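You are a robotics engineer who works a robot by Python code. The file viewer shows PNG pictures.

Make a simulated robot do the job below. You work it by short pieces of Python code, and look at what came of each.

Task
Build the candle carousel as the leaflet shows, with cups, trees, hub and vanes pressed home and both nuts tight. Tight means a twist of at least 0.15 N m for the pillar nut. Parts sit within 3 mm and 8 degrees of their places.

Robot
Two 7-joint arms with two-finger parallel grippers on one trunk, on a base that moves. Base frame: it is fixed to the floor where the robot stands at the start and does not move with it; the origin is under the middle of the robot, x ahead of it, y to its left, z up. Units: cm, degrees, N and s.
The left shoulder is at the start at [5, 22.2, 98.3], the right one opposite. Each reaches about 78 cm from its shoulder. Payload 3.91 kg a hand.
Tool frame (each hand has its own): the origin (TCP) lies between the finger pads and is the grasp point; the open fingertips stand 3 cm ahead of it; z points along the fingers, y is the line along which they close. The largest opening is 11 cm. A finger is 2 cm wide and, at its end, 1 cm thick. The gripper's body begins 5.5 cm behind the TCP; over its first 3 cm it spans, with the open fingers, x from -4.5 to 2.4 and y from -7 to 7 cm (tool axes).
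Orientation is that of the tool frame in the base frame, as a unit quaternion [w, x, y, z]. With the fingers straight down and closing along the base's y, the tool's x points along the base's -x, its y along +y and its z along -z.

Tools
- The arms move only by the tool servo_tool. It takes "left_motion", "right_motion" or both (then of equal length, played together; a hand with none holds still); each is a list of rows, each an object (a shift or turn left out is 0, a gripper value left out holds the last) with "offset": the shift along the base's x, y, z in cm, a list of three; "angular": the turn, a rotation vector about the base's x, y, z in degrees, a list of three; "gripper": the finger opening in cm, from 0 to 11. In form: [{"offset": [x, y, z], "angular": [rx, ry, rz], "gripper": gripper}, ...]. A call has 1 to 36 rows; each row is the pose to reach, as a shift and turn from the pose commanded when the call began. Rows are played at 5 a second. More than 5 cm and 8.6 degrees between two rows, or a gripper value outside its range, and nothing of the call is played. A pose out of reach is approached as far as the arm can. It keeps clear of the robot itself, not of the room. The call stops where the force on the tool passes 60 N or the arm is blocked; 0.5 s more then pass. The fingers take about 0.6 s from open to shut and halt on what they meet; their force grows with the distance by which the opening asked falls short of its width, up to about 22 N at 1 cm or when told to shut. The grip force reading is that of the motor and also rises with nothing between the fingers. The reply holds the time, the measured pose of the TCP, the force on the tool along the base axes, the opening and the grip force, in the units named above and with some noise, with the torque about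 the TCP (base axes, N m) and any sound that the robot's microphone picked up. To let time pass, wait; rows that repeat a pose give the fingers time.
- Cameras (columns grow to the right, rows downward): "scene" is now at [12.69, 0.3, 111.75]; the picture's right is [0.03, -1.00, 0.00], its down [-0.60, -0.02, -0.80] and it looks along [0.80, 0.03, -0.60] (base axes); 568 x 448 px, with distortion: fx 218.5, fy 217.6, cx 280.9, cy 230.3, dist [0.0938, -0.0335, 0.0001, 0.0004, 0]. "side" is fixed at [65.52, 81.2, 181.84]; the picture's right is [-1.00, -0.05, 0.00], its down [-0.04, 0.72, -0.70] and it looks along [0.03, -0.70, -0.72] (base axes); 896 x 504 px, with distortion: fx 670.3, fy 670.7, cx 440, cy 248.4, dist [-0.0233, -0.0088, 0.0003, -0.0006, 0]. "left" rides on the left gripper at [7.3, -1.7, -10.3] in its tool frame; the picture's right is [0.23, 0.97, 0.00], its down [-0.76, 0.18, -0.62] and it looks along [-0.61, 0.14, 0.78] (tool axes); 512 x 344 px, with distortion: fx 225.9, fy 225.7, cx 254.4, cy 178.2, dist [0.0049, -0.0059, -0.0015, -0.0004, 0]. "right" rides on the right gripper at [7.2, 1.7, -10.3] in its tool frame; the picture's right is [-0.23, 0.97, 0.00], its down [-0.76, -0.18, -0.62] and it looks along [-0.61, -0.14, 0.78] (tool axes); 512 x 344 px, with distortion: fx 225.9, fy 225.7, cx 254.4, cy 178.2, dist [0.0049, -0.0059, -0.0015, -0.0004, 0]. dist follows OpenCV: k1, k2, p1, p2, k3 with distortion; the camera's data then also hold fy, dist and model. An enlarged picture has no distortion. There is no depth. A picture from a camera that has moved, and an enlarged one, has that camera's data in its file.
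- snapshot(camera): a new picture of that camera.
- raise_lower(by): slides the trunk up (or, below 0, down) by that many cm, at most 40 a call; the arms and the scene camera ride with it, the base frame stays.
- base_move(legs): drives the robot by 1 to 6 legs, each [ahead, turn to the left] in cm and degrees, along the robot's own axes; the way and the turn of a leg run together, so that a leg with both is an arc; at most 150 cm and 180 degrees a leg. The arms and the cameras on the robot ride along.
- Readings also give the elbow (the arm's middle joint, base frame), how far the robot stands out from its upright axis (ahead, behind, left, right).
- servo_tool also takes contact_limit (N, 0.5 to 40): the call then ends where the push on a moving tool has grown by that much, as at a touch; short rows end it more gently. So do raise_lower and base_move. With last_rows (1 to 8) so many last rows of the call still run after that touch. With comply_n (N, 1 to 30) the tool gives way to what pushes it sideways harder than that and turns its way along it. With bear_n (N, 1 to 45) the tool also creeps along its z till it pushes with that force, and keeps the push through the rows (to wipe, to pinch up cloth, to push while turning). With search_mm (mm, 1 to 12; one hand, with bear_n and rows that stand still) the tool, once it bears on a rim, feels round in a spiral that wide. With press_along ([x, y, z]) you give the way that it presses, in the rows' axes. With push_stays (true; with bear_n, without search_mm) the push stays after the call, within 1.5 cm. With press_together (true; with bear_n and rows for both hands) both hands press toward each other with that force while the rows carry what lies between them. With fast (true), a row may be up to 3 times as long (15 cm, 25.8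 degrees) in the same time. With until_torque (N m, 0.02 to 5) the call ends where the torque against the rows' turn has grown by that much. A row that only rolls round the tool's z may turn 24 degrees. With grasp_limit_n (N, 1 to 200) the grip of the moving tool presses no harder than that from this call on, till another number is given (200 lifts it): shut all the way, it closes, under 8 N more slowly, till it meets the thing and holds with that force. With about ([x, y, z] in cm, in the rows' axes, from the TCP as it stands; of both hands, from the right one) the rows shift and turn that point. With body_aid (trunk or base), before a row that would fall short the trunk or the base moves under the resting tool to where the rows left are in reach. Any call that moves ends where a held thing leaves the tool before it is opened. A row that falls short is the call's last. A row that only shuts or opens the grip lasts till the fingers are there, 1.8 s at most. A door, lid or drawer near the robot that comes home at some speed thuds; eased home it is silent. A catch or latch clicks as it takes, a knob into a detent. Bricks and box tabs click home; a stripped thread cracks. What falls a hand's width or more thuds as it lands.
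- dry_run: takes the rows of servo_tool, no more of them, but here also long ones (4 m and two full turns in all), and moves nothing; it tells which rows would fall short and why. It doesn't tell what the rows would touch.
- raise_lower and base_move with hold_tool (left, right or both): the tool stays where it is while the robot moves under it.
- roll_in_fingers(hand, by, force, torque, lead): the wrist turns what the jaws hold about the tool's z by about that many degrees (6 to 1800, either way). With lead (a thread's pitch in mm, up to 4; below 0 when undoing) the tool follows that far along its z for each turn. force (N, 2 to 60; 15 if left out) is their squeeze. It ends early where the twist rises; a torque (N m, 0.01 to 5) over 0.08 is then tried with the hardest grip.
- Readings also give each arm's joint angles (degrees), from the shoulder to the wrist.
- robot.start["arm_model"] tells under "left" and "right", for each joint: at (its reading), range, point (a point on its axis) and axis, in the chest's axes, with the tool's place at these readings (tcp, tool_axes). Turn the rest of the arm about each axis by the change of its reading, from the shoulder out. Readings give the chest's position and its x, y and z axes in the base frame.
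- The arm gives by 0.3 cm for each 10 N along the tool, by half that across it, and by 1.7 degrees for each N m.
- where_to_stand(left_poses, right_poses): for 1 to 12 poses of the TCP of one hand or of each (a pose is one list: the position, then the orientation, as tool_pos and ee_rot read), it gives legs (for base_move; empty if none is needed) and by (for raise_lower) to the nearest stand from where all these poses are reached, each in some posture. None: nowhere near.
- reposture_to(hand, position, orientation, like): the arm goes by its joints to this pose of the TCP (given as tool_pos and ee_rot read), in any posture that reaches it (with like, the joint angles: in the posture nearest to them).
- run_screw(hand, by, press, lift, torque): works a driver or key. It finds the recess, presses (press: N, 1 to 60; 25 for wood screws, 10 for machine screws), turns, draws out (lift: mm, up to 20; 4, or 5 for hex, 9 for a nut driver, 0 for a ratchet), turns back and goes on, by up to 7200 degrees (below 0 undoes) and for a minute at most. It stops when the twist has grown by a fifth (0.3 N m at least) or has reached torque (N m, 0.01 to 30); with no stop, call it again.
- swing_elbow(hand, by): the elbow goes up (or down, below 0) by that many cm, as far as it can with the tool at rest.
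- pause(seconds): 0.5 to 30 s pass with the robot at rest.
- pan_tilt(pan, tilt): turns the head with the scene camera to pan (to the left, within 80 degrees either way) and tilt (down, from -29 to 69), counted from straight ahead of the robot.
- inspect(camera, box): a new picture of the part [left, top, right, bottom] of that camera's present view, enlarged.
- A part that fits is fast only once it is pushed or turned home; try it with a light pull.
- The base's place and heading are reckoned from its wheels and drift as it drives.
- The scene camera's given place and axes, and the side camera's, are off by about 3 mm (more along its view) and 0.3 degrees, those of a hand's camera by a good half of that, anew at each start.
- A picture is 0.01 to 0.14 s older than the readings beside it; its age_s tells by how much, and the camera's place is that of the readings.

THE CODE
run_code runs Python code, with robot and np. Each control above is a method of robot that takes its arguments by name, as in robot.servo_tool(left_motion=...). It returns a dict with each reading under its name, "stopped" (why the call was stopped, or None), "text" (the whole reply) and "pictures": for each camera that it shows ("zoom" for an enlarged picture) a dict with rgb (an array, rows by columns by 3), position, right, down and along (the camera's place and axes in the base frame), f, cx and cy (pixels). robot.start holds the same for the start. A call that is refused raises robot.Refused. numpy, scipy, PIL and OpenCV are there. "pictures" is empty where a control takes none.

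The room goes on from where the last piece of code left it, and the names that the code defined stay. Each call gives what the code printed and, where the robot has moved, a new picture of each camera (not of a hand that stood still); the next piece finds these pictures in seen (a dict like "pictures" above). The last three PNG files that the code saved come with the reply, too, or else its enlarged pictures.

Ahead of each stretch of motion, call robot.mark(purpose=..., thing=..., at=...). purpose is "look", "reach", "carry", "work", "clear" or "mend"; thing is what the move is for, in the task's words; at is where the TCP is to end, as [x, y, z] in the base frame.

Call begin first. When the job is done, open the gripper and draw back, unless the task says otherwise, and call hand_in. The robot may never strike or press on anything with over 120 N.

Request:
begin()

```text
The code runs in /workdir/runs/start0.
t: 0.0
left_tool_pos: [36.45, 17.27, 102.26]
left_ee_rot: [0.0, -0.001, 1.0, 0.0]
left_wrist_force: [0.4, -0.8, 0.1]
left_torque: [0.01, 0.02, -0.01]
left_opening: 11.0
left_grasp_force: 0.1
left_joint angles: [113.6, 42.4, -74.0, 104.0, -63.1, 115.2, -109.7]
left_elbow: [26.06, 40.99, 107.95]
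right_tool_pos: [35.69, -18.75, 102.8]
right_ee_rot: [0.0, 0.0, 1.0, -0.001]
right_wrist_force: [0.6, -0.1, -0.4]
right_torque: [0.03, -0.02, -0.01]
right_opening: 11.01
right_grasp_force: 0.0
right_joint angles: [116.4, 45.6, -76.0, 105.2, -61.0, 115.2, -111.4]
right_elbow: [24.86, -42.37, 108.55]
trunk travel left (down, up): [-22.5, 25.7]
robot x, y, heading: [-0.19, 0.13, 0.1]
stands out: [41.0, 29.3, 47.6, 48.8]
chest position: [0.0, 0.03, 98.26]
chest axes: [[1.0, 0.0, 0.0], [0.0, 1.0, 0.0], [0.0, 0.0, 1.0]]
head pan, tilt: [2.0, 36.8]
at 0 s; pictures: scene, right, left, side
```

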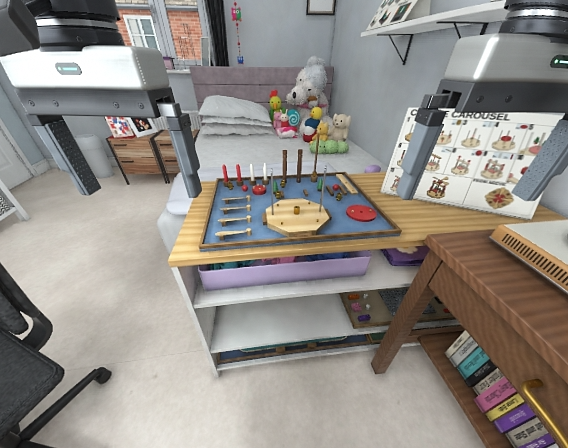

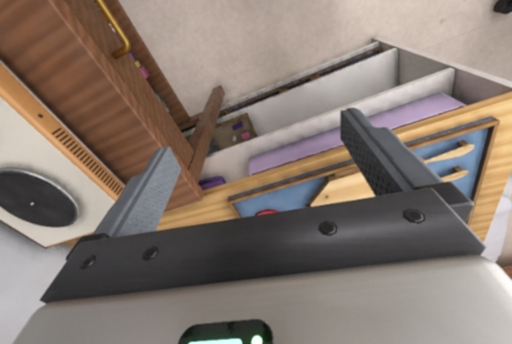

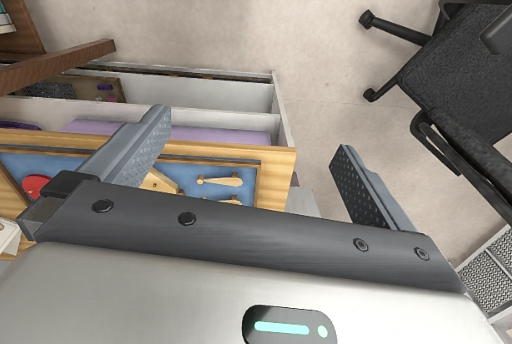

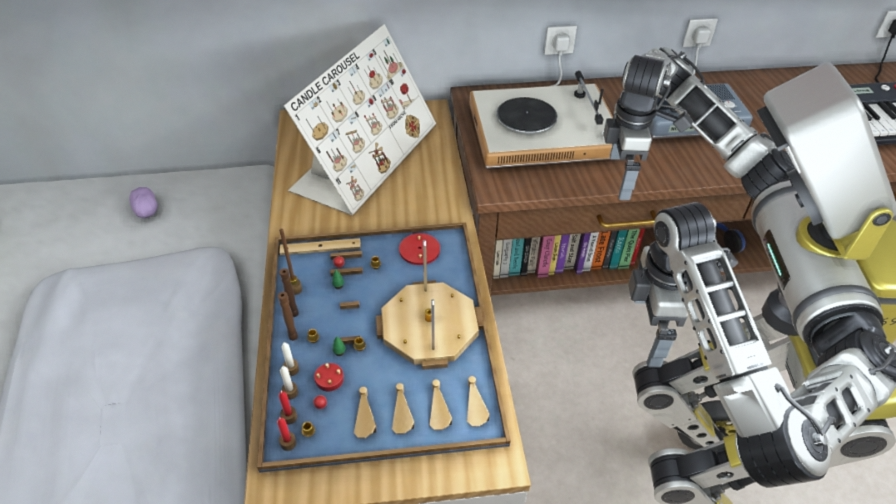

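```python
from PIL import Image
print(robot.start.keys())
print({k:(v if k!='rgb' else v.shape) for k,v in robot.start['pictures']['scene'].items()})
r=robot.inspect(camera='side',box=[275,15,445,220])
print(r['text'])
r2=robot.inspect(camera='scene',box=[375,95,568,225])
print({k:(v if k!='rgb' else v.shape) for k,v in r2['pictures']['zoom'].items()})
```

```text
dict_keys(['stopped', 'text', 't', 'left_tool_pos', 'left_ee_rot', 'left_wrist_force', 'left_torque', 'left_opening', 'left_grasp_force', 'left_joint angles', 'left_elbow', 'right_tool_pos', 'right_ee_rot', 'right_wrist_force', 'right_torque', 'right_opening', 'right_grasp_force', 'right_joint angles', 'right_elbow', 'trunk travel left (down, up)', 'robot x, y, heading', 'stands out', 'chest position', 'chest axes', 'head pan, tilt', 'pictures', 'arm_model'])
{'position': array([ 12.69,   0.3 , 111.75]), 'right': array([ 0.0349, -0.9994,  0.    ]), 'down': array([-0.599 , -0.0209, -0.8005]), 'along': array([ 0.8   ,  0.0279, -0.5994]), 'f': 218.5, 'cx': 280.9, 'cy': 230.3, 'fy': 217.6, 'dist': array([ 0.0938, -0.0335,  0.0001,  0.0004,  0.    ]), 'model': 'radial', 'age_s': 0.039, 'rgb': (448, 568, 3)}
2.45 times; it has an f, cx and cy of its own
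{'position': array([ 12.69,   0.3 , 111.75]), 'right': array([ 0.0349, -0.9994,  0.    ]), 'down': array([-0.599 , -0.0209, -0.8005]), 'along': array([ 0.8   ,  0.0279, -0.5994]), 'f': 687.3, 'cx': -284.5, 'cy': 436.6, 'age_s': 0.039, 'rgb': (447, 568, 3)}
at 0 s; pictures: 002_zoom.png, 003_zoom.png
```

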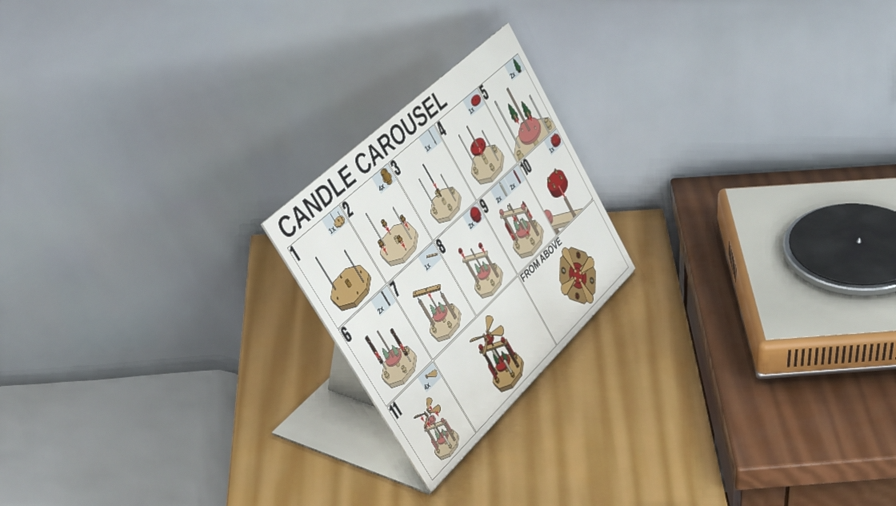

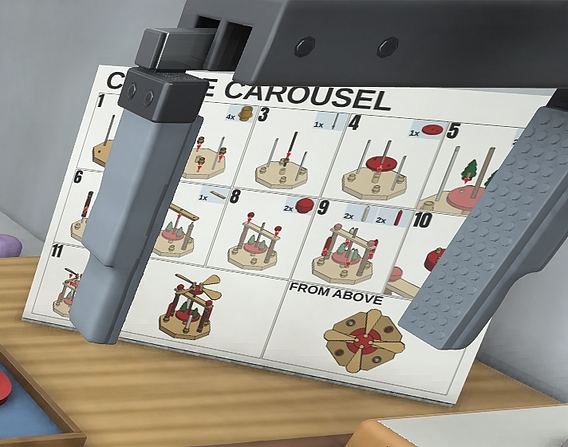

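```python
import cv2
def zs(cam,box,name=None,scale=1):
    r=robot.inspect(camera=cam,box=box)
    p=r['pictures']['zoom']
    if name:
        im=Image.fromarray(p['rgb'])
        if scale!=1: im=im.resize((int(im.width*scale),int(im.height*scale)),Image.LANCZOS)
        im.save(name)
    return p
a=zs('scene',[425,115,505,178],'a.png',2)
b=zs('scene',[470,125,550,188],'b.png',2)
c=zs('scene',[440,160,520,223],'c.png',2)
```

```text
at 0 s; pictures: a.png, b.png, c.png
```

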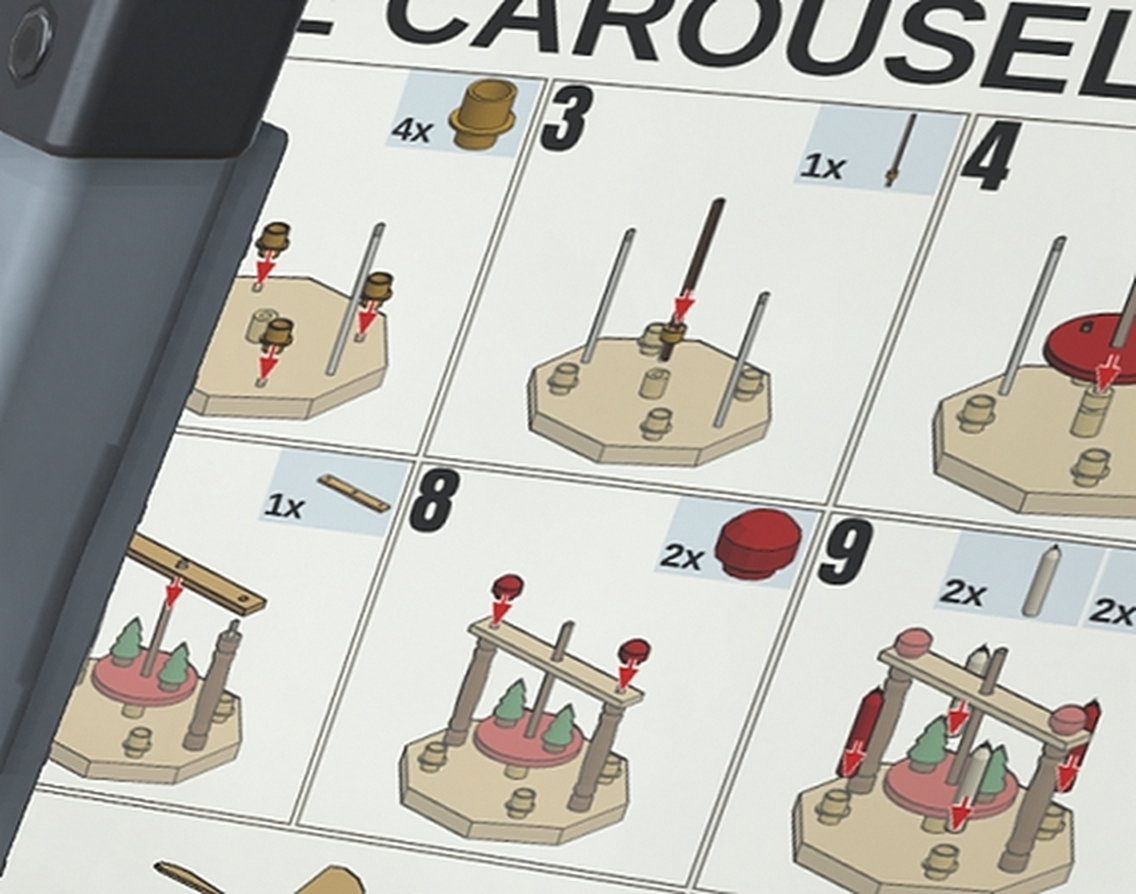

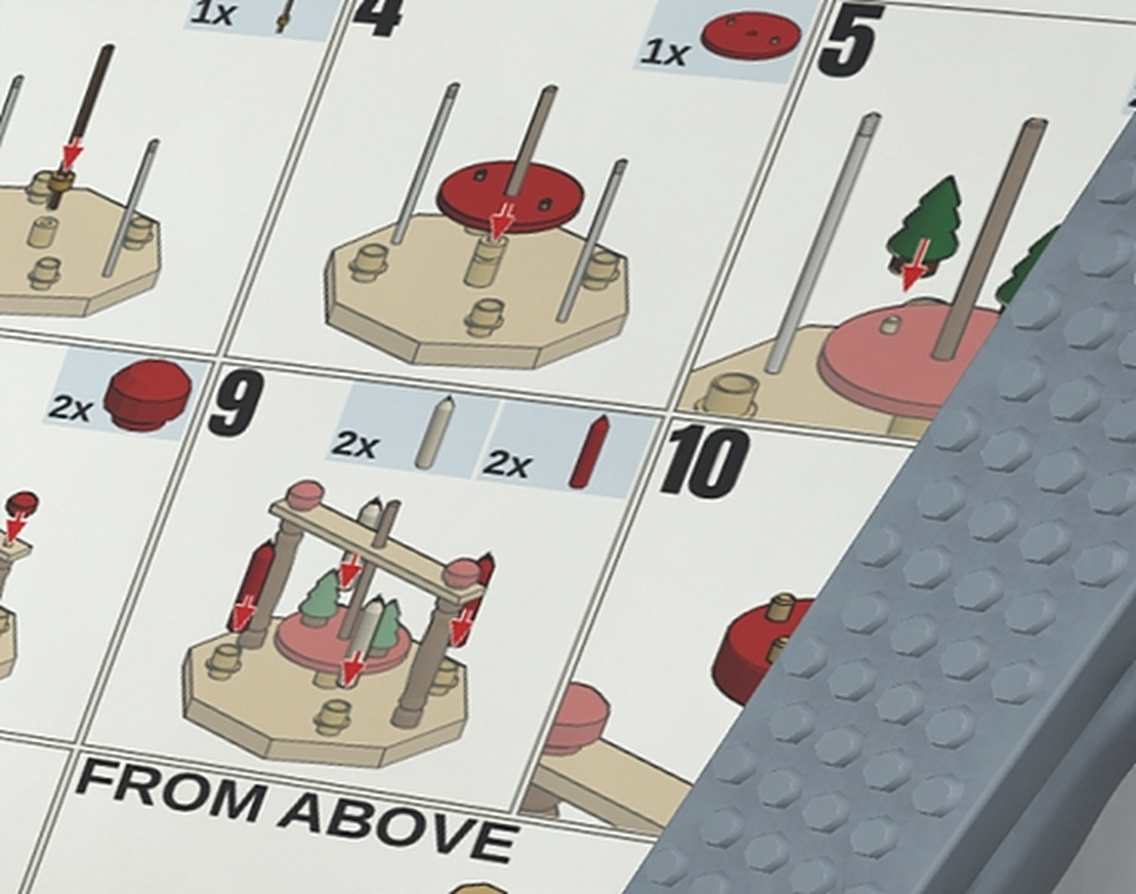

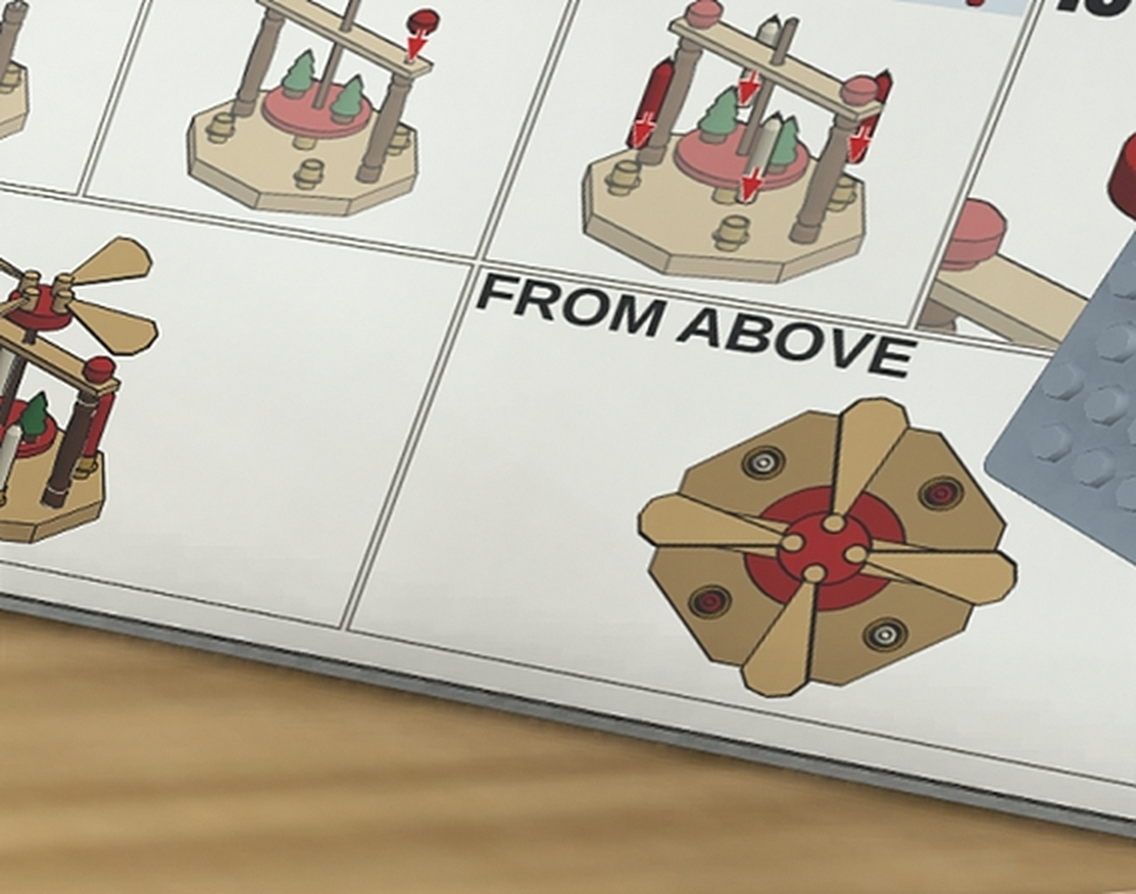

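```python
a=zs('side',[290,70,400,132],'a.png',1.6)
b=zs('side',[330,35,440,97],'b.png',1.6)
c=zs('side',[310,115,450,205],'c.png',1.6)
```

```text
at 0 s; pictures: a.png, b.png, c.png
```

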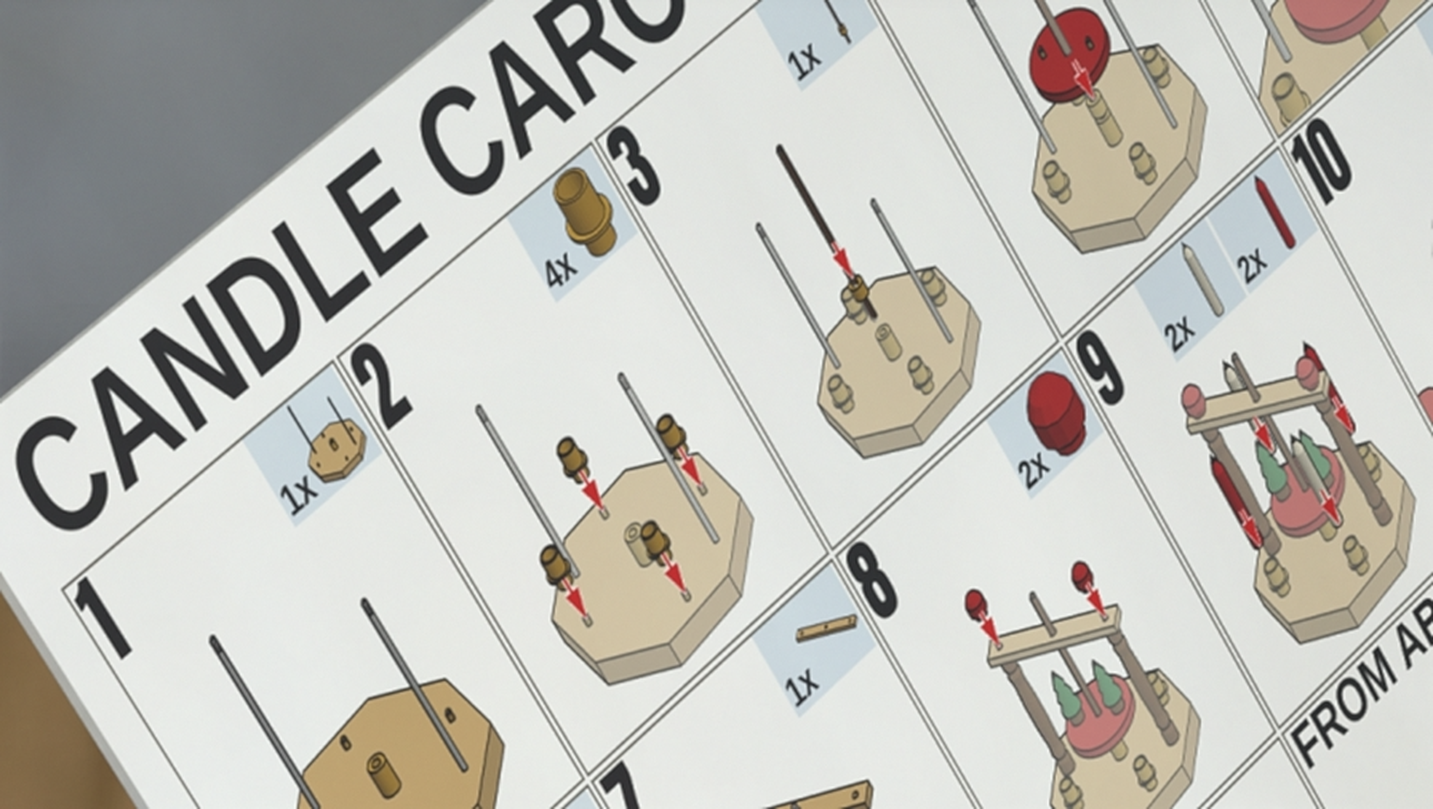

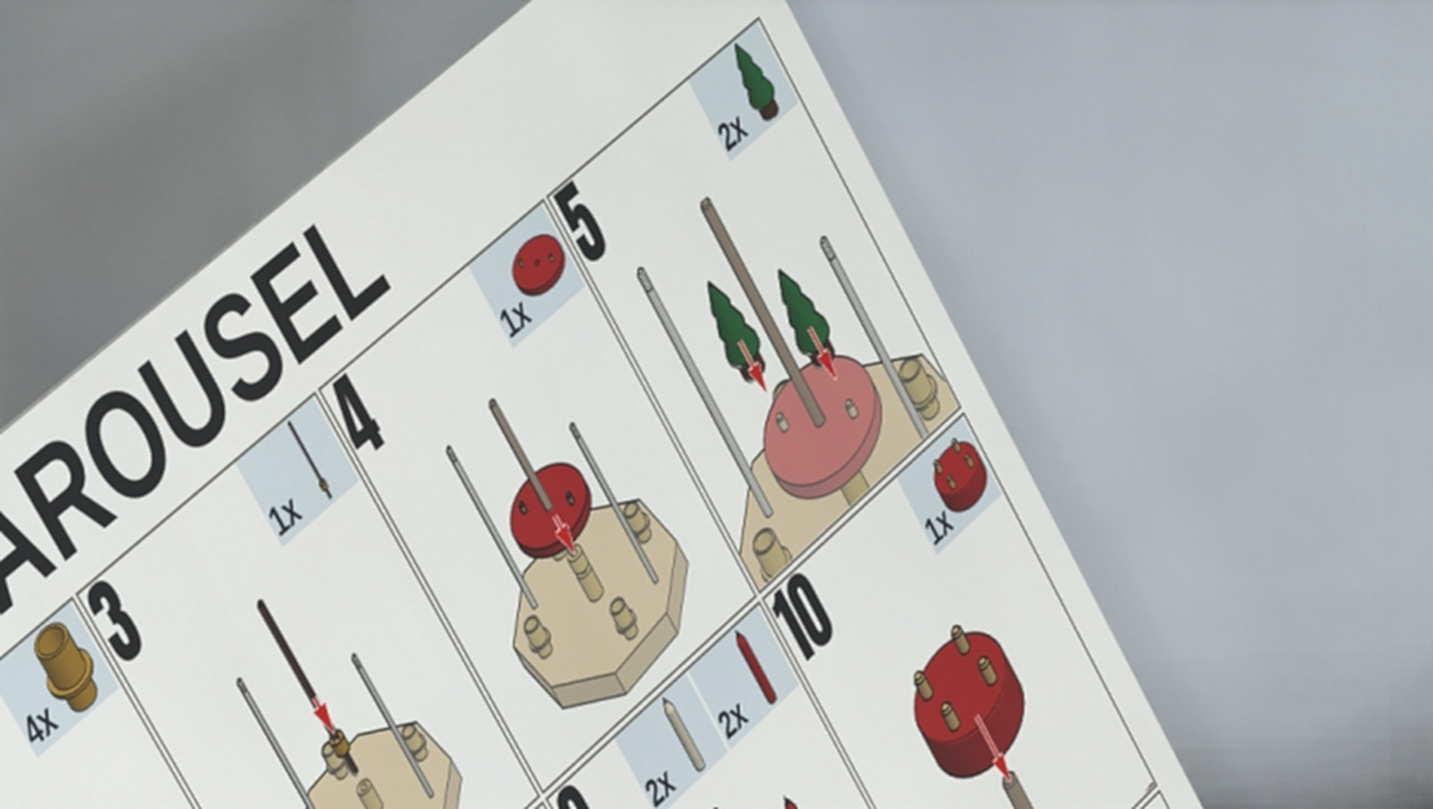

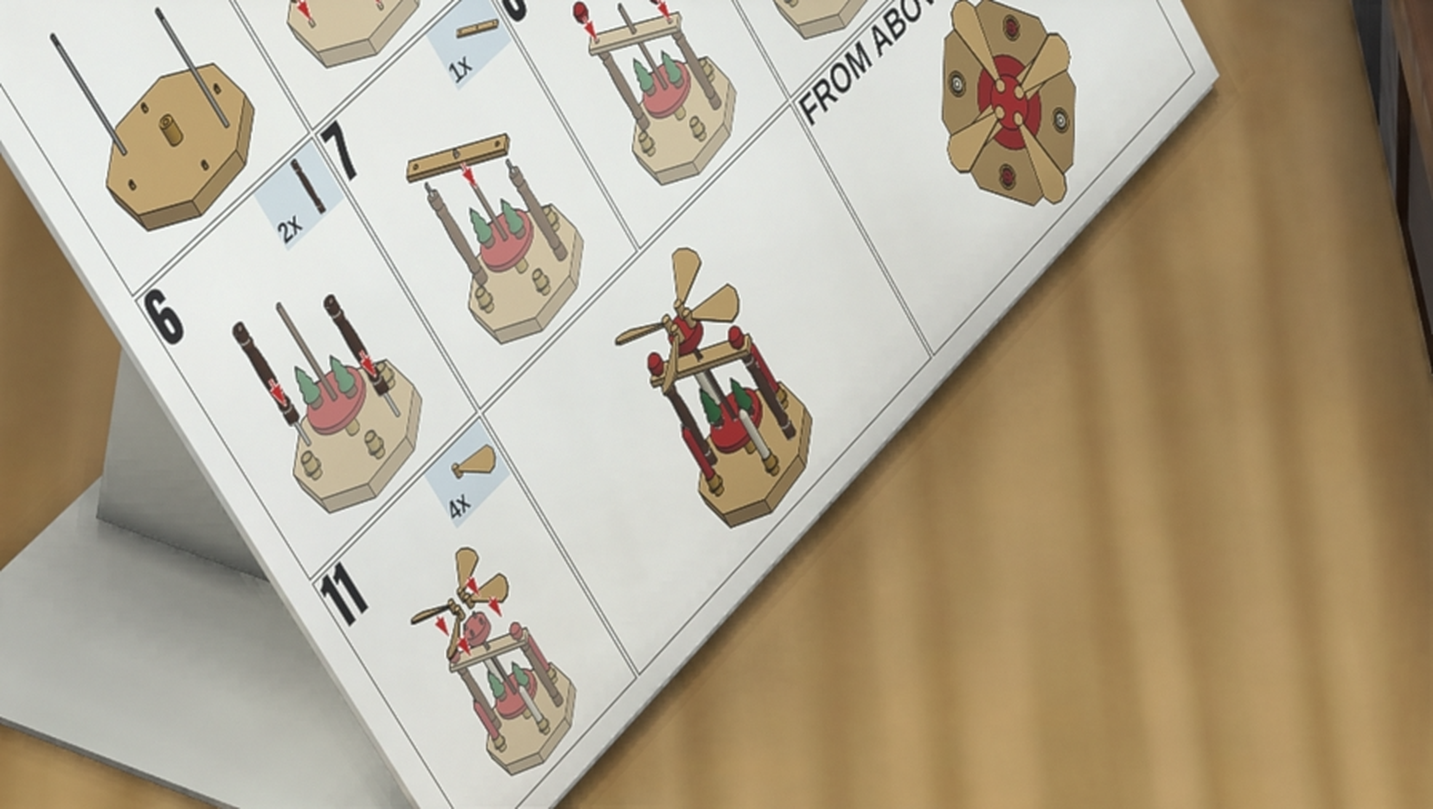

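```python
a=zs('side',[245,215,525,485],'a.png',2)
b=zs('scene',[190,125,410,260],'b.png',2.5)
```

```text
at 0 s; pictures: a.png, b.png
```

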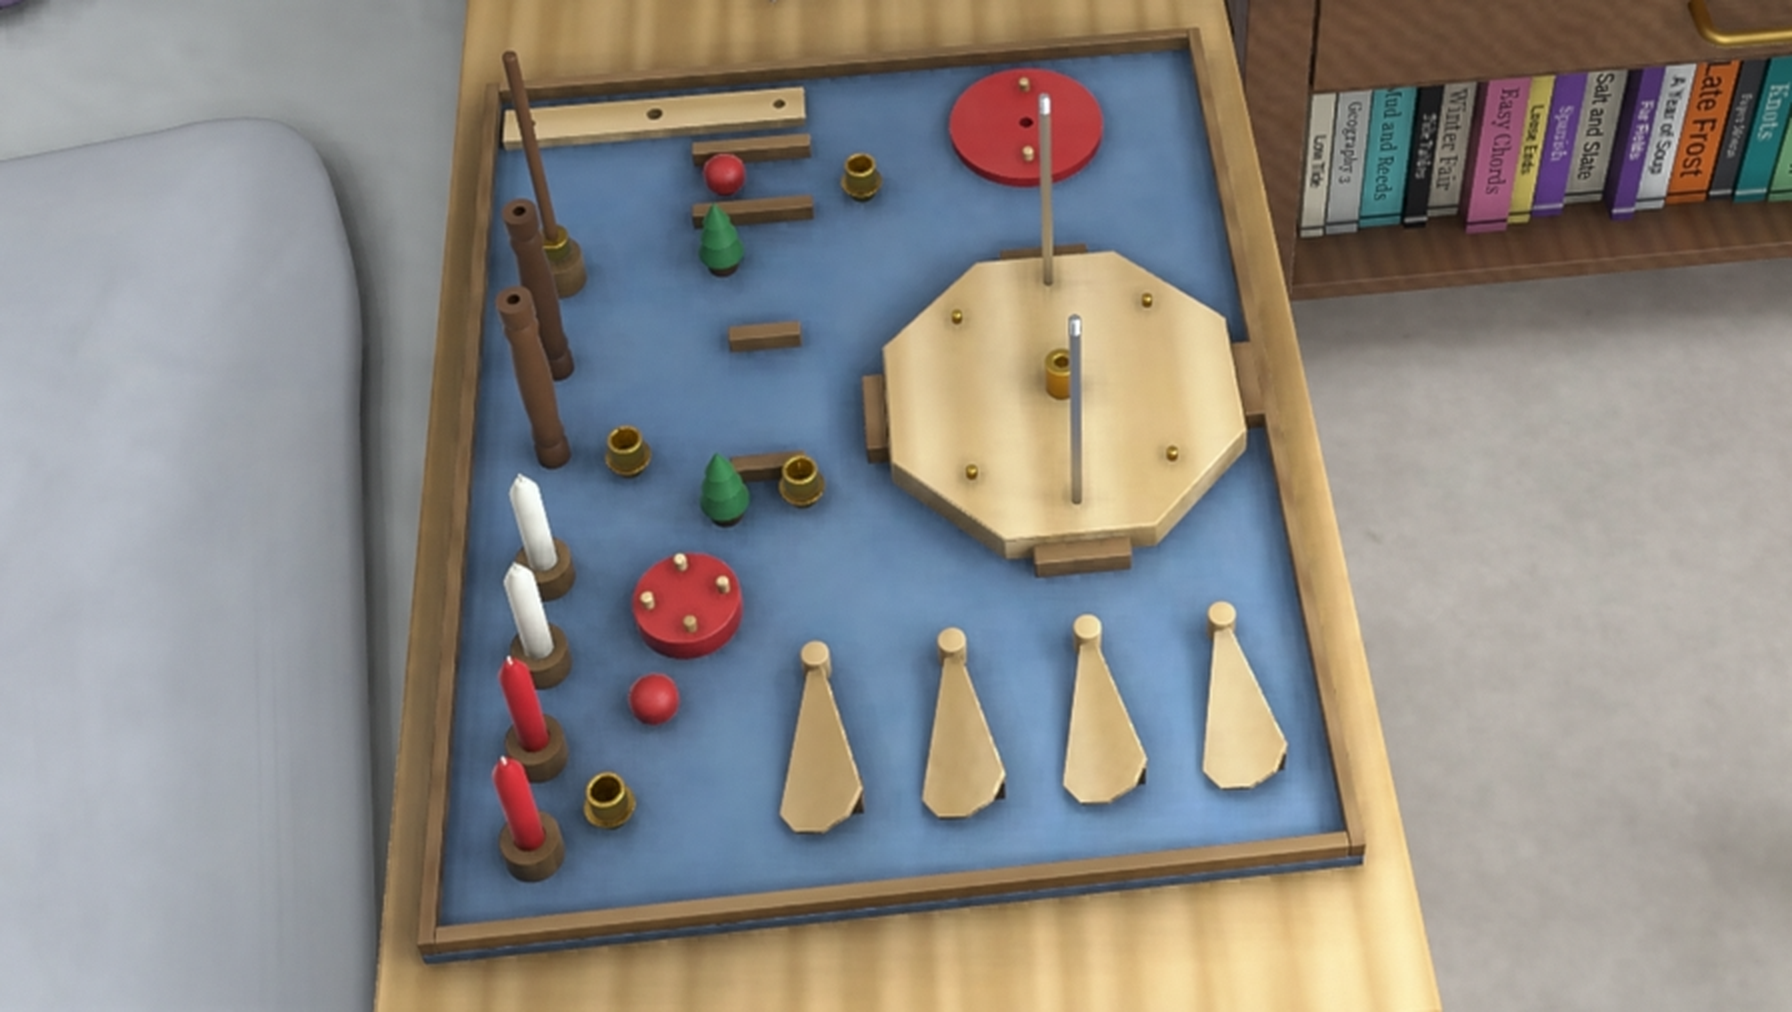

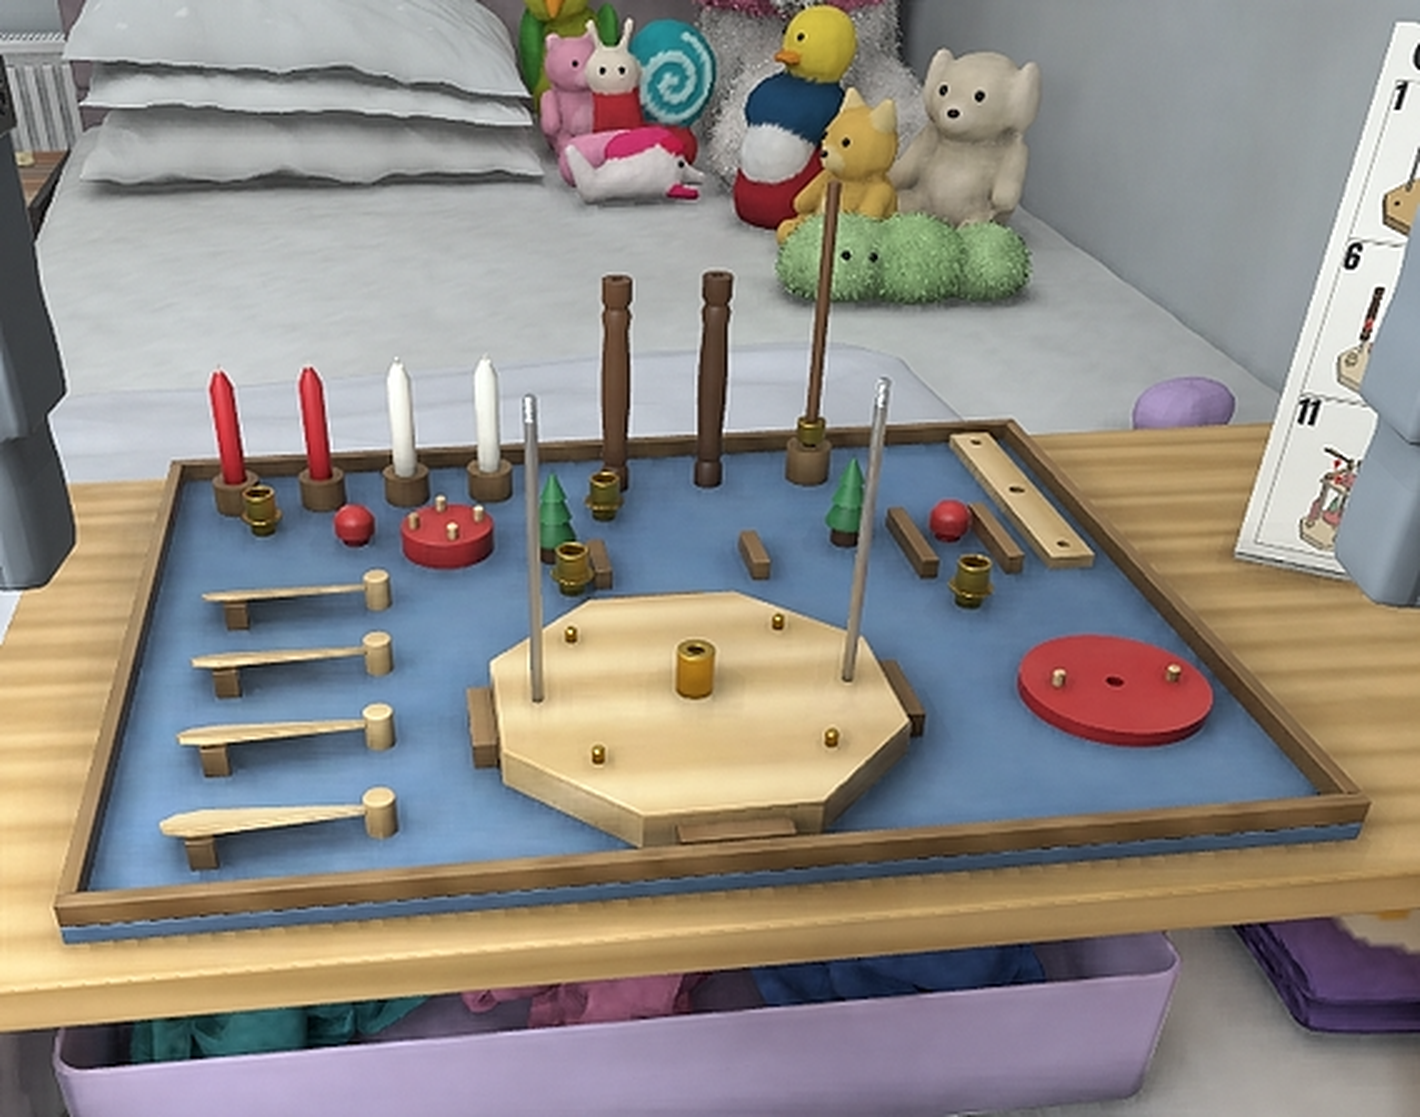

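```python
import pickle
from scipy.spatial.transform import Rotation as Rot
from scipy.optimize import least_squares
P={}
def Z(cam,box,key,scale=None,save=True):
    p=dict(robot.inspect(camera=cam,box=list(box))['pictures']['zoom'])
    if scale is None: scale=1.5 if cam=='side' else 2
    if scale!=1:
        p['rgb']=cv2.resize(p['rgb'],None,fx=scale,fy=scale,interpolation=cv2.INTER_CUBIC)
        p['f']=p['f']*scale; p['cx']=(p['cx']+0.5)*scale-0.5; p['cy']=(p['cy']+0.5)*scale-0.5
    p['cam']=cam
    P[key]=p
    if save: Image.fromarray(p['rgb']).save(key+'.png')
    return p
def ray(p,u,v):
    if isinstance(p,str): p=P[p]
    x=(u-p['cx'])/p['f']; y=(v-p['cy'])/p.get('fy',p['f'])
    if 'dist' in p:
        K=np.array([[p['f'],0,p['cx']],[0,p['fy'],p['cy']],[0,0,1]])
        x,y=cv2.undistortPoints(np.array([[[u,v]]],float),K,np.array(p['dist'],float))[0,0]
    d=np.array(p['right'])*x+np.array(p['down'])*y+np.array(p['along'])
    return np.array(p['position'],float),d/np.linalg.norm(d)
def proj(p,X):
    if isinstance(p,str): p=P[p]
    d=np.array(X,float)-p['position']
    z=d@p['along']; x=d@p['right']/z; y=d@p['down']/z
    if 'dist' in p:
        k1,k2,p1,p2,k3=p['dist']; r2=x*x+y*y; s=1+k1*r2+k2*r2*r2
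        x,y=x*s+2*p1*x*y+p2*(r2+2*x*x), y*s+p1*(r2+2*y*y)+2*p2*x*y
    return np.stack([p['cx']+p['f']*x,p['cy']+p.get('fy',p['f'])*y],-1)
def tri(*obs):
    A=np.zeros((3,3));b=np.zeros(3);R=[]
    for k,u,v in obs:
        o,d=ray(k,u,v);M=np.eye(3)-np.outer(d,d);A+=M;b+=M@o;R.append((o,M))
    X=np.linalg.solve(A,b)
    return X.round(2),[round(float(np.linalg.norm(M@(X-o))),2) for o,M in R]
def onz(k,u,v,z):
    o,d=ray(k,u,v); return o+d*(z-o[2])/d[2]
Z('side',[355,235,504,375],'s1',2)
Z('scene',[255,165,350,240],'c1')
for k in ['s1','c1']: print({a:b for a,b in P[k].items() if a!='rgb'})
```

```text
{'position': array([ 65.52,  81.2 , 181.84]), 'right': array([-0.9988, -0.0494,  0.    ]), 'down': array([-0.0355,  0.7171, -0.6961]), 'along': array([ 0.0344, -0.6952, -0.718 ]), 'f': 4838.8, 'cx': 971.9, 'cy': 97.3, 'age_s': 0.034, 'cam': 'side'}
{'position': array([ 12.69,   0.3 , 111.75]), 'right': array([ 0.0349, -0.9994,  0.    ]), 'down': array([-0.599 , -0.0209, -0.8005]), 'along': array([ 0.8   ,  0.0279, -0.5994]), 'f': 2612.6, 'cx': 313.9, 'cy': 777.1, 'age_s': 0.039, 'cam': 'scene'}
at 0 s; pictures: s1.png, c1.png
```

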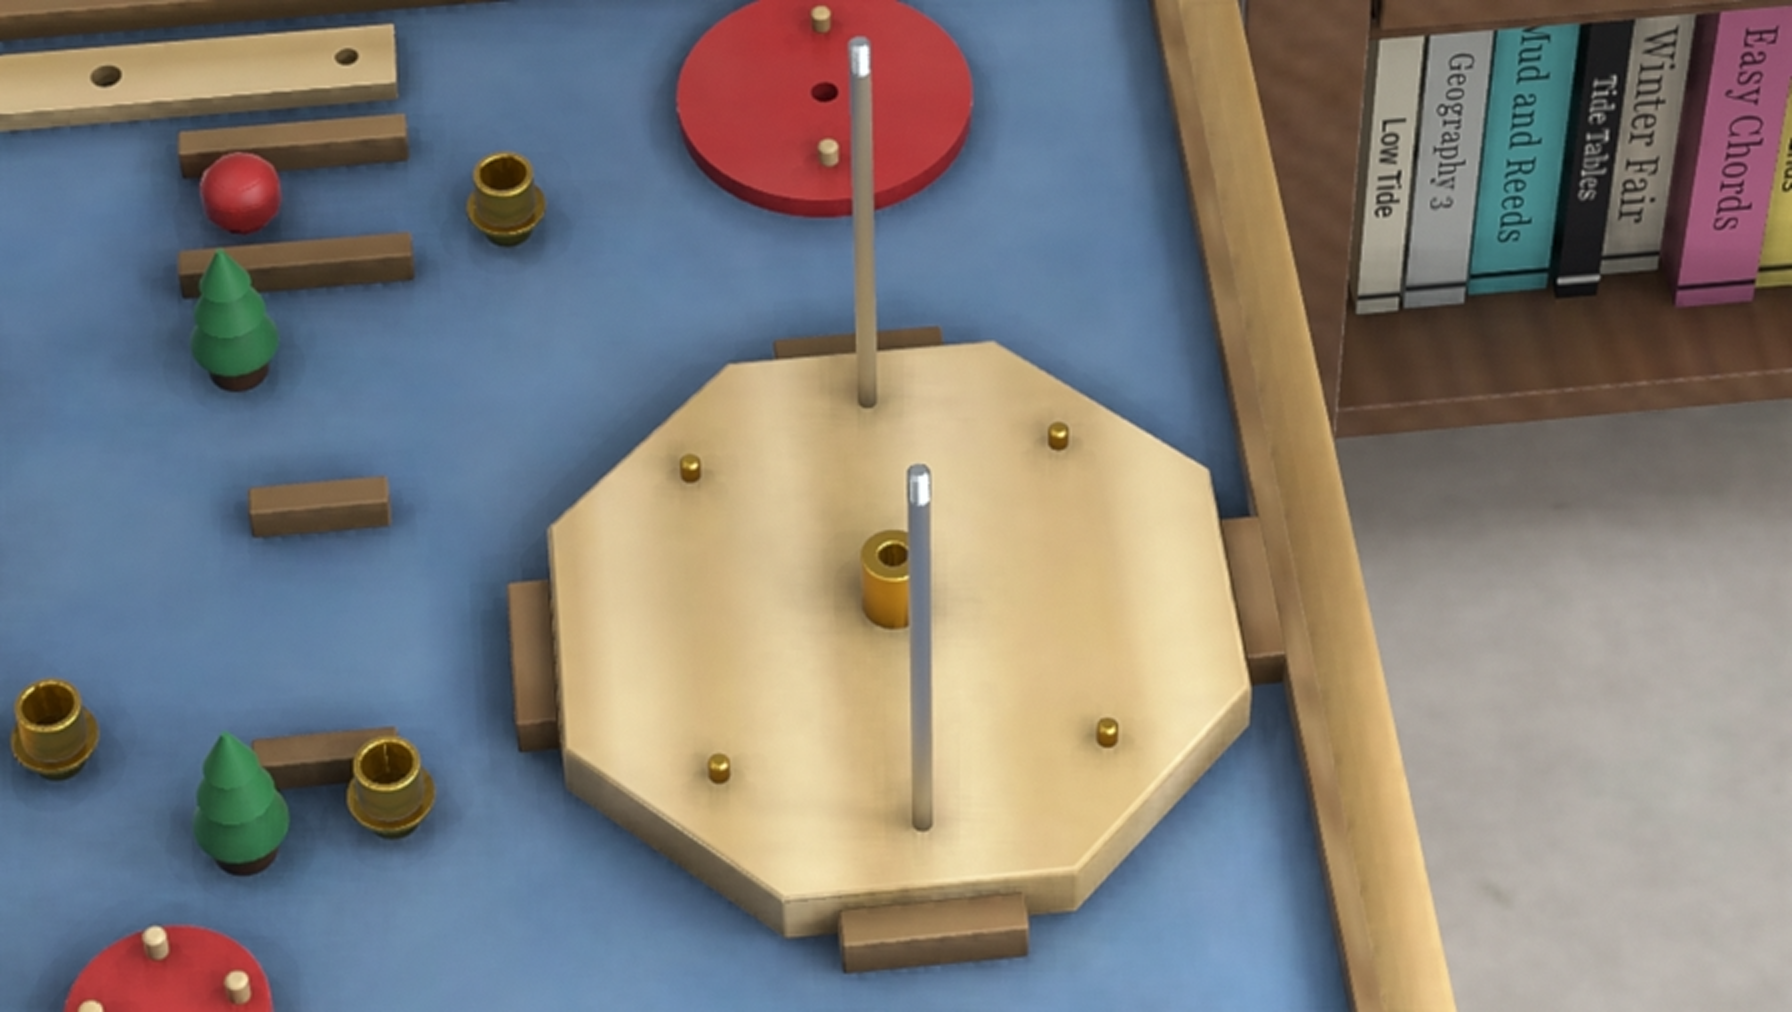

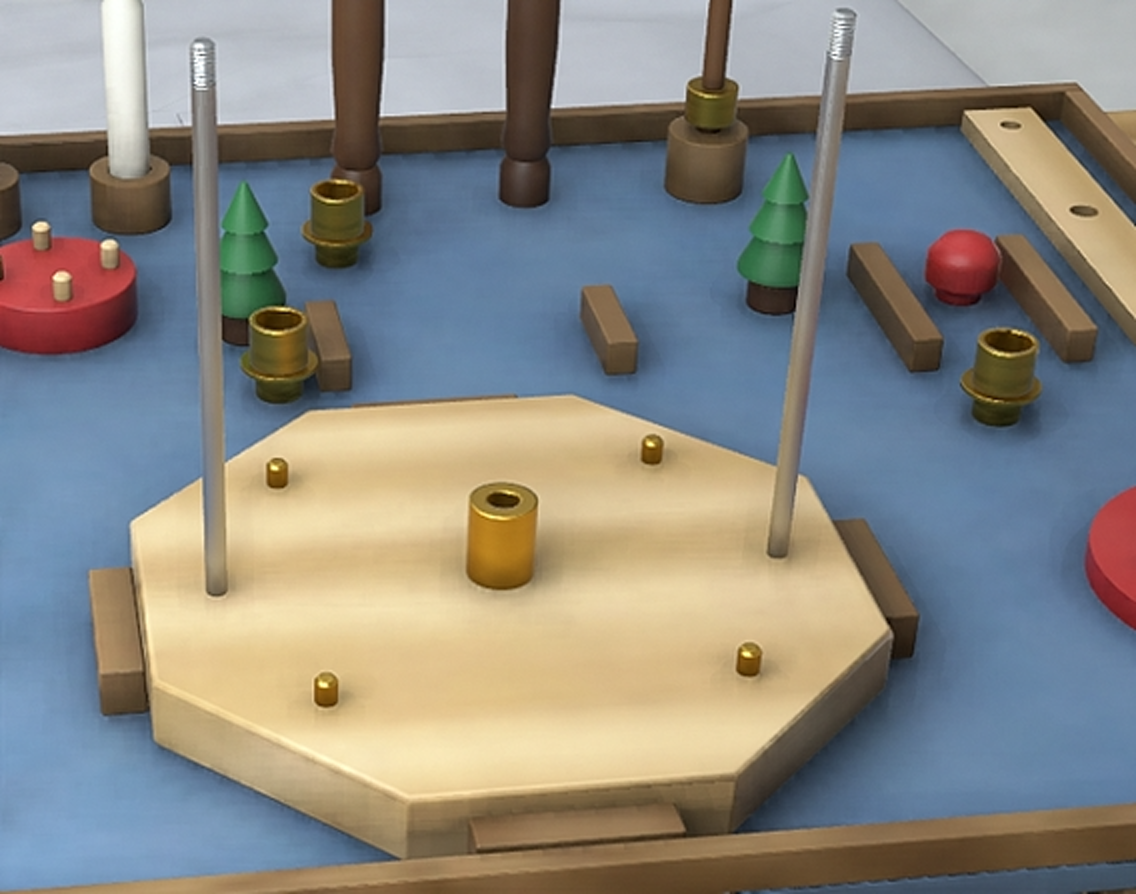

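```python
Z('side',[255,375,404,459],'s2',2)
Z('scene',[205,155,300,230],'c2')
Z('side',[255,222,404,306],'s3',2)
pts={'rodL_top':((919,472),(203,44)),'rodR_top':((859,44),(844,14)),'rodL_bot':((922,824),(216,590)),'rodR_bot':((867,400),(777,552)),
'sock':((891,553),(503,498)),'pinFL':((719,762),(277,463)),'pinFR':((690,462),(652,440)),'pinNL':((1107,726),(326,679)),'pinNR':((1058,430),(749,649)),
'cupR':((503,172),(1007,341)),'cupM':((386,763),(277,319)),'cupF':((48,703),(336,189)),'treeR':((220,250),(790,153)),'treeL':((224,734),(244,181)),'nutR':((240,191),(962,264)),
'beamC':((106,76),(1084,211)),'o1':((785,898),(152,684)),'o2':((1075,868),(152,684)),'o3':((1249,686),(409,799)),'o4':((1209,468),(733,777)),'o5':((992,341),(892,634)),'o6':((729,365),(808,477)),'o7':((549,527),(574,395)),'o8':((566,750),(307,411))}
for k,(s,c) in pts.items(): print(k,*tri(('s1',*s),('c1',*c)))
```

```text
rodL_top [70.58  4.78 89.38] [0.11, 0.11]
rodR_top [ 73.07 -10.13  89.32] [0.07, 0.07]
rodL_bot [70.6   4.8  74.56] [0.14, 0.14]
rodR_bot [ 73.07 -10.16  74.51] [0.12, 0.12]
sock [71.87 -2.68 76.77] [0.14, 0.14]
pinFL [76.18  3.46 75.19] [0.12, 0.12]
pinFR [77.94 -7.08 75.12] [0.1, 0.1]
pinNL [65.71  1.75 75.17] [0.14, 0.14]
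pinNR [67.46 -8.8  75.11] [0.11, 0.11]
cupR [ 84.64 -18.27  74.98] [0.11, 0.11]
cupM [85.2   3.86 75.05] [0.14, 0.14]
cupF [94.72  2.32 75.08] [0.13, 0.13]
treeR [ 92.01 -12.23  77.72] [0.09, 0.09]
treeL [89.14  5.08 77.78] [0.1, 0.1]
nutR [ 92.85 -18.44  73.55] [0.09, 0.09]
beamC [ 97.92 -23.51  73.18] [0.06, 0.06]
o1 [73.78  5.93 70.41] [1.46, 1.46]
o2 [66.39  6.07 74.51] [0.22, 0.22]
o3 [61.84 -0.34 74.46] [0.14, 0.14]
o4 [63.06 -8.1  74.42] [0.17, 0.17]
o5 [ 69.55 -12.79  74.28] [0.14, 0.14]
o6 [ 77.22 -11.45  74.4 ] [0.07, 0.07]
o7 [81.81 -5.09 74.41] [0.1, 0.1]
o8 [80.46  2.77 74.49] [0.13, 0.13]
at 0 s; pictures: s2.png, c2.png, s3.png
```

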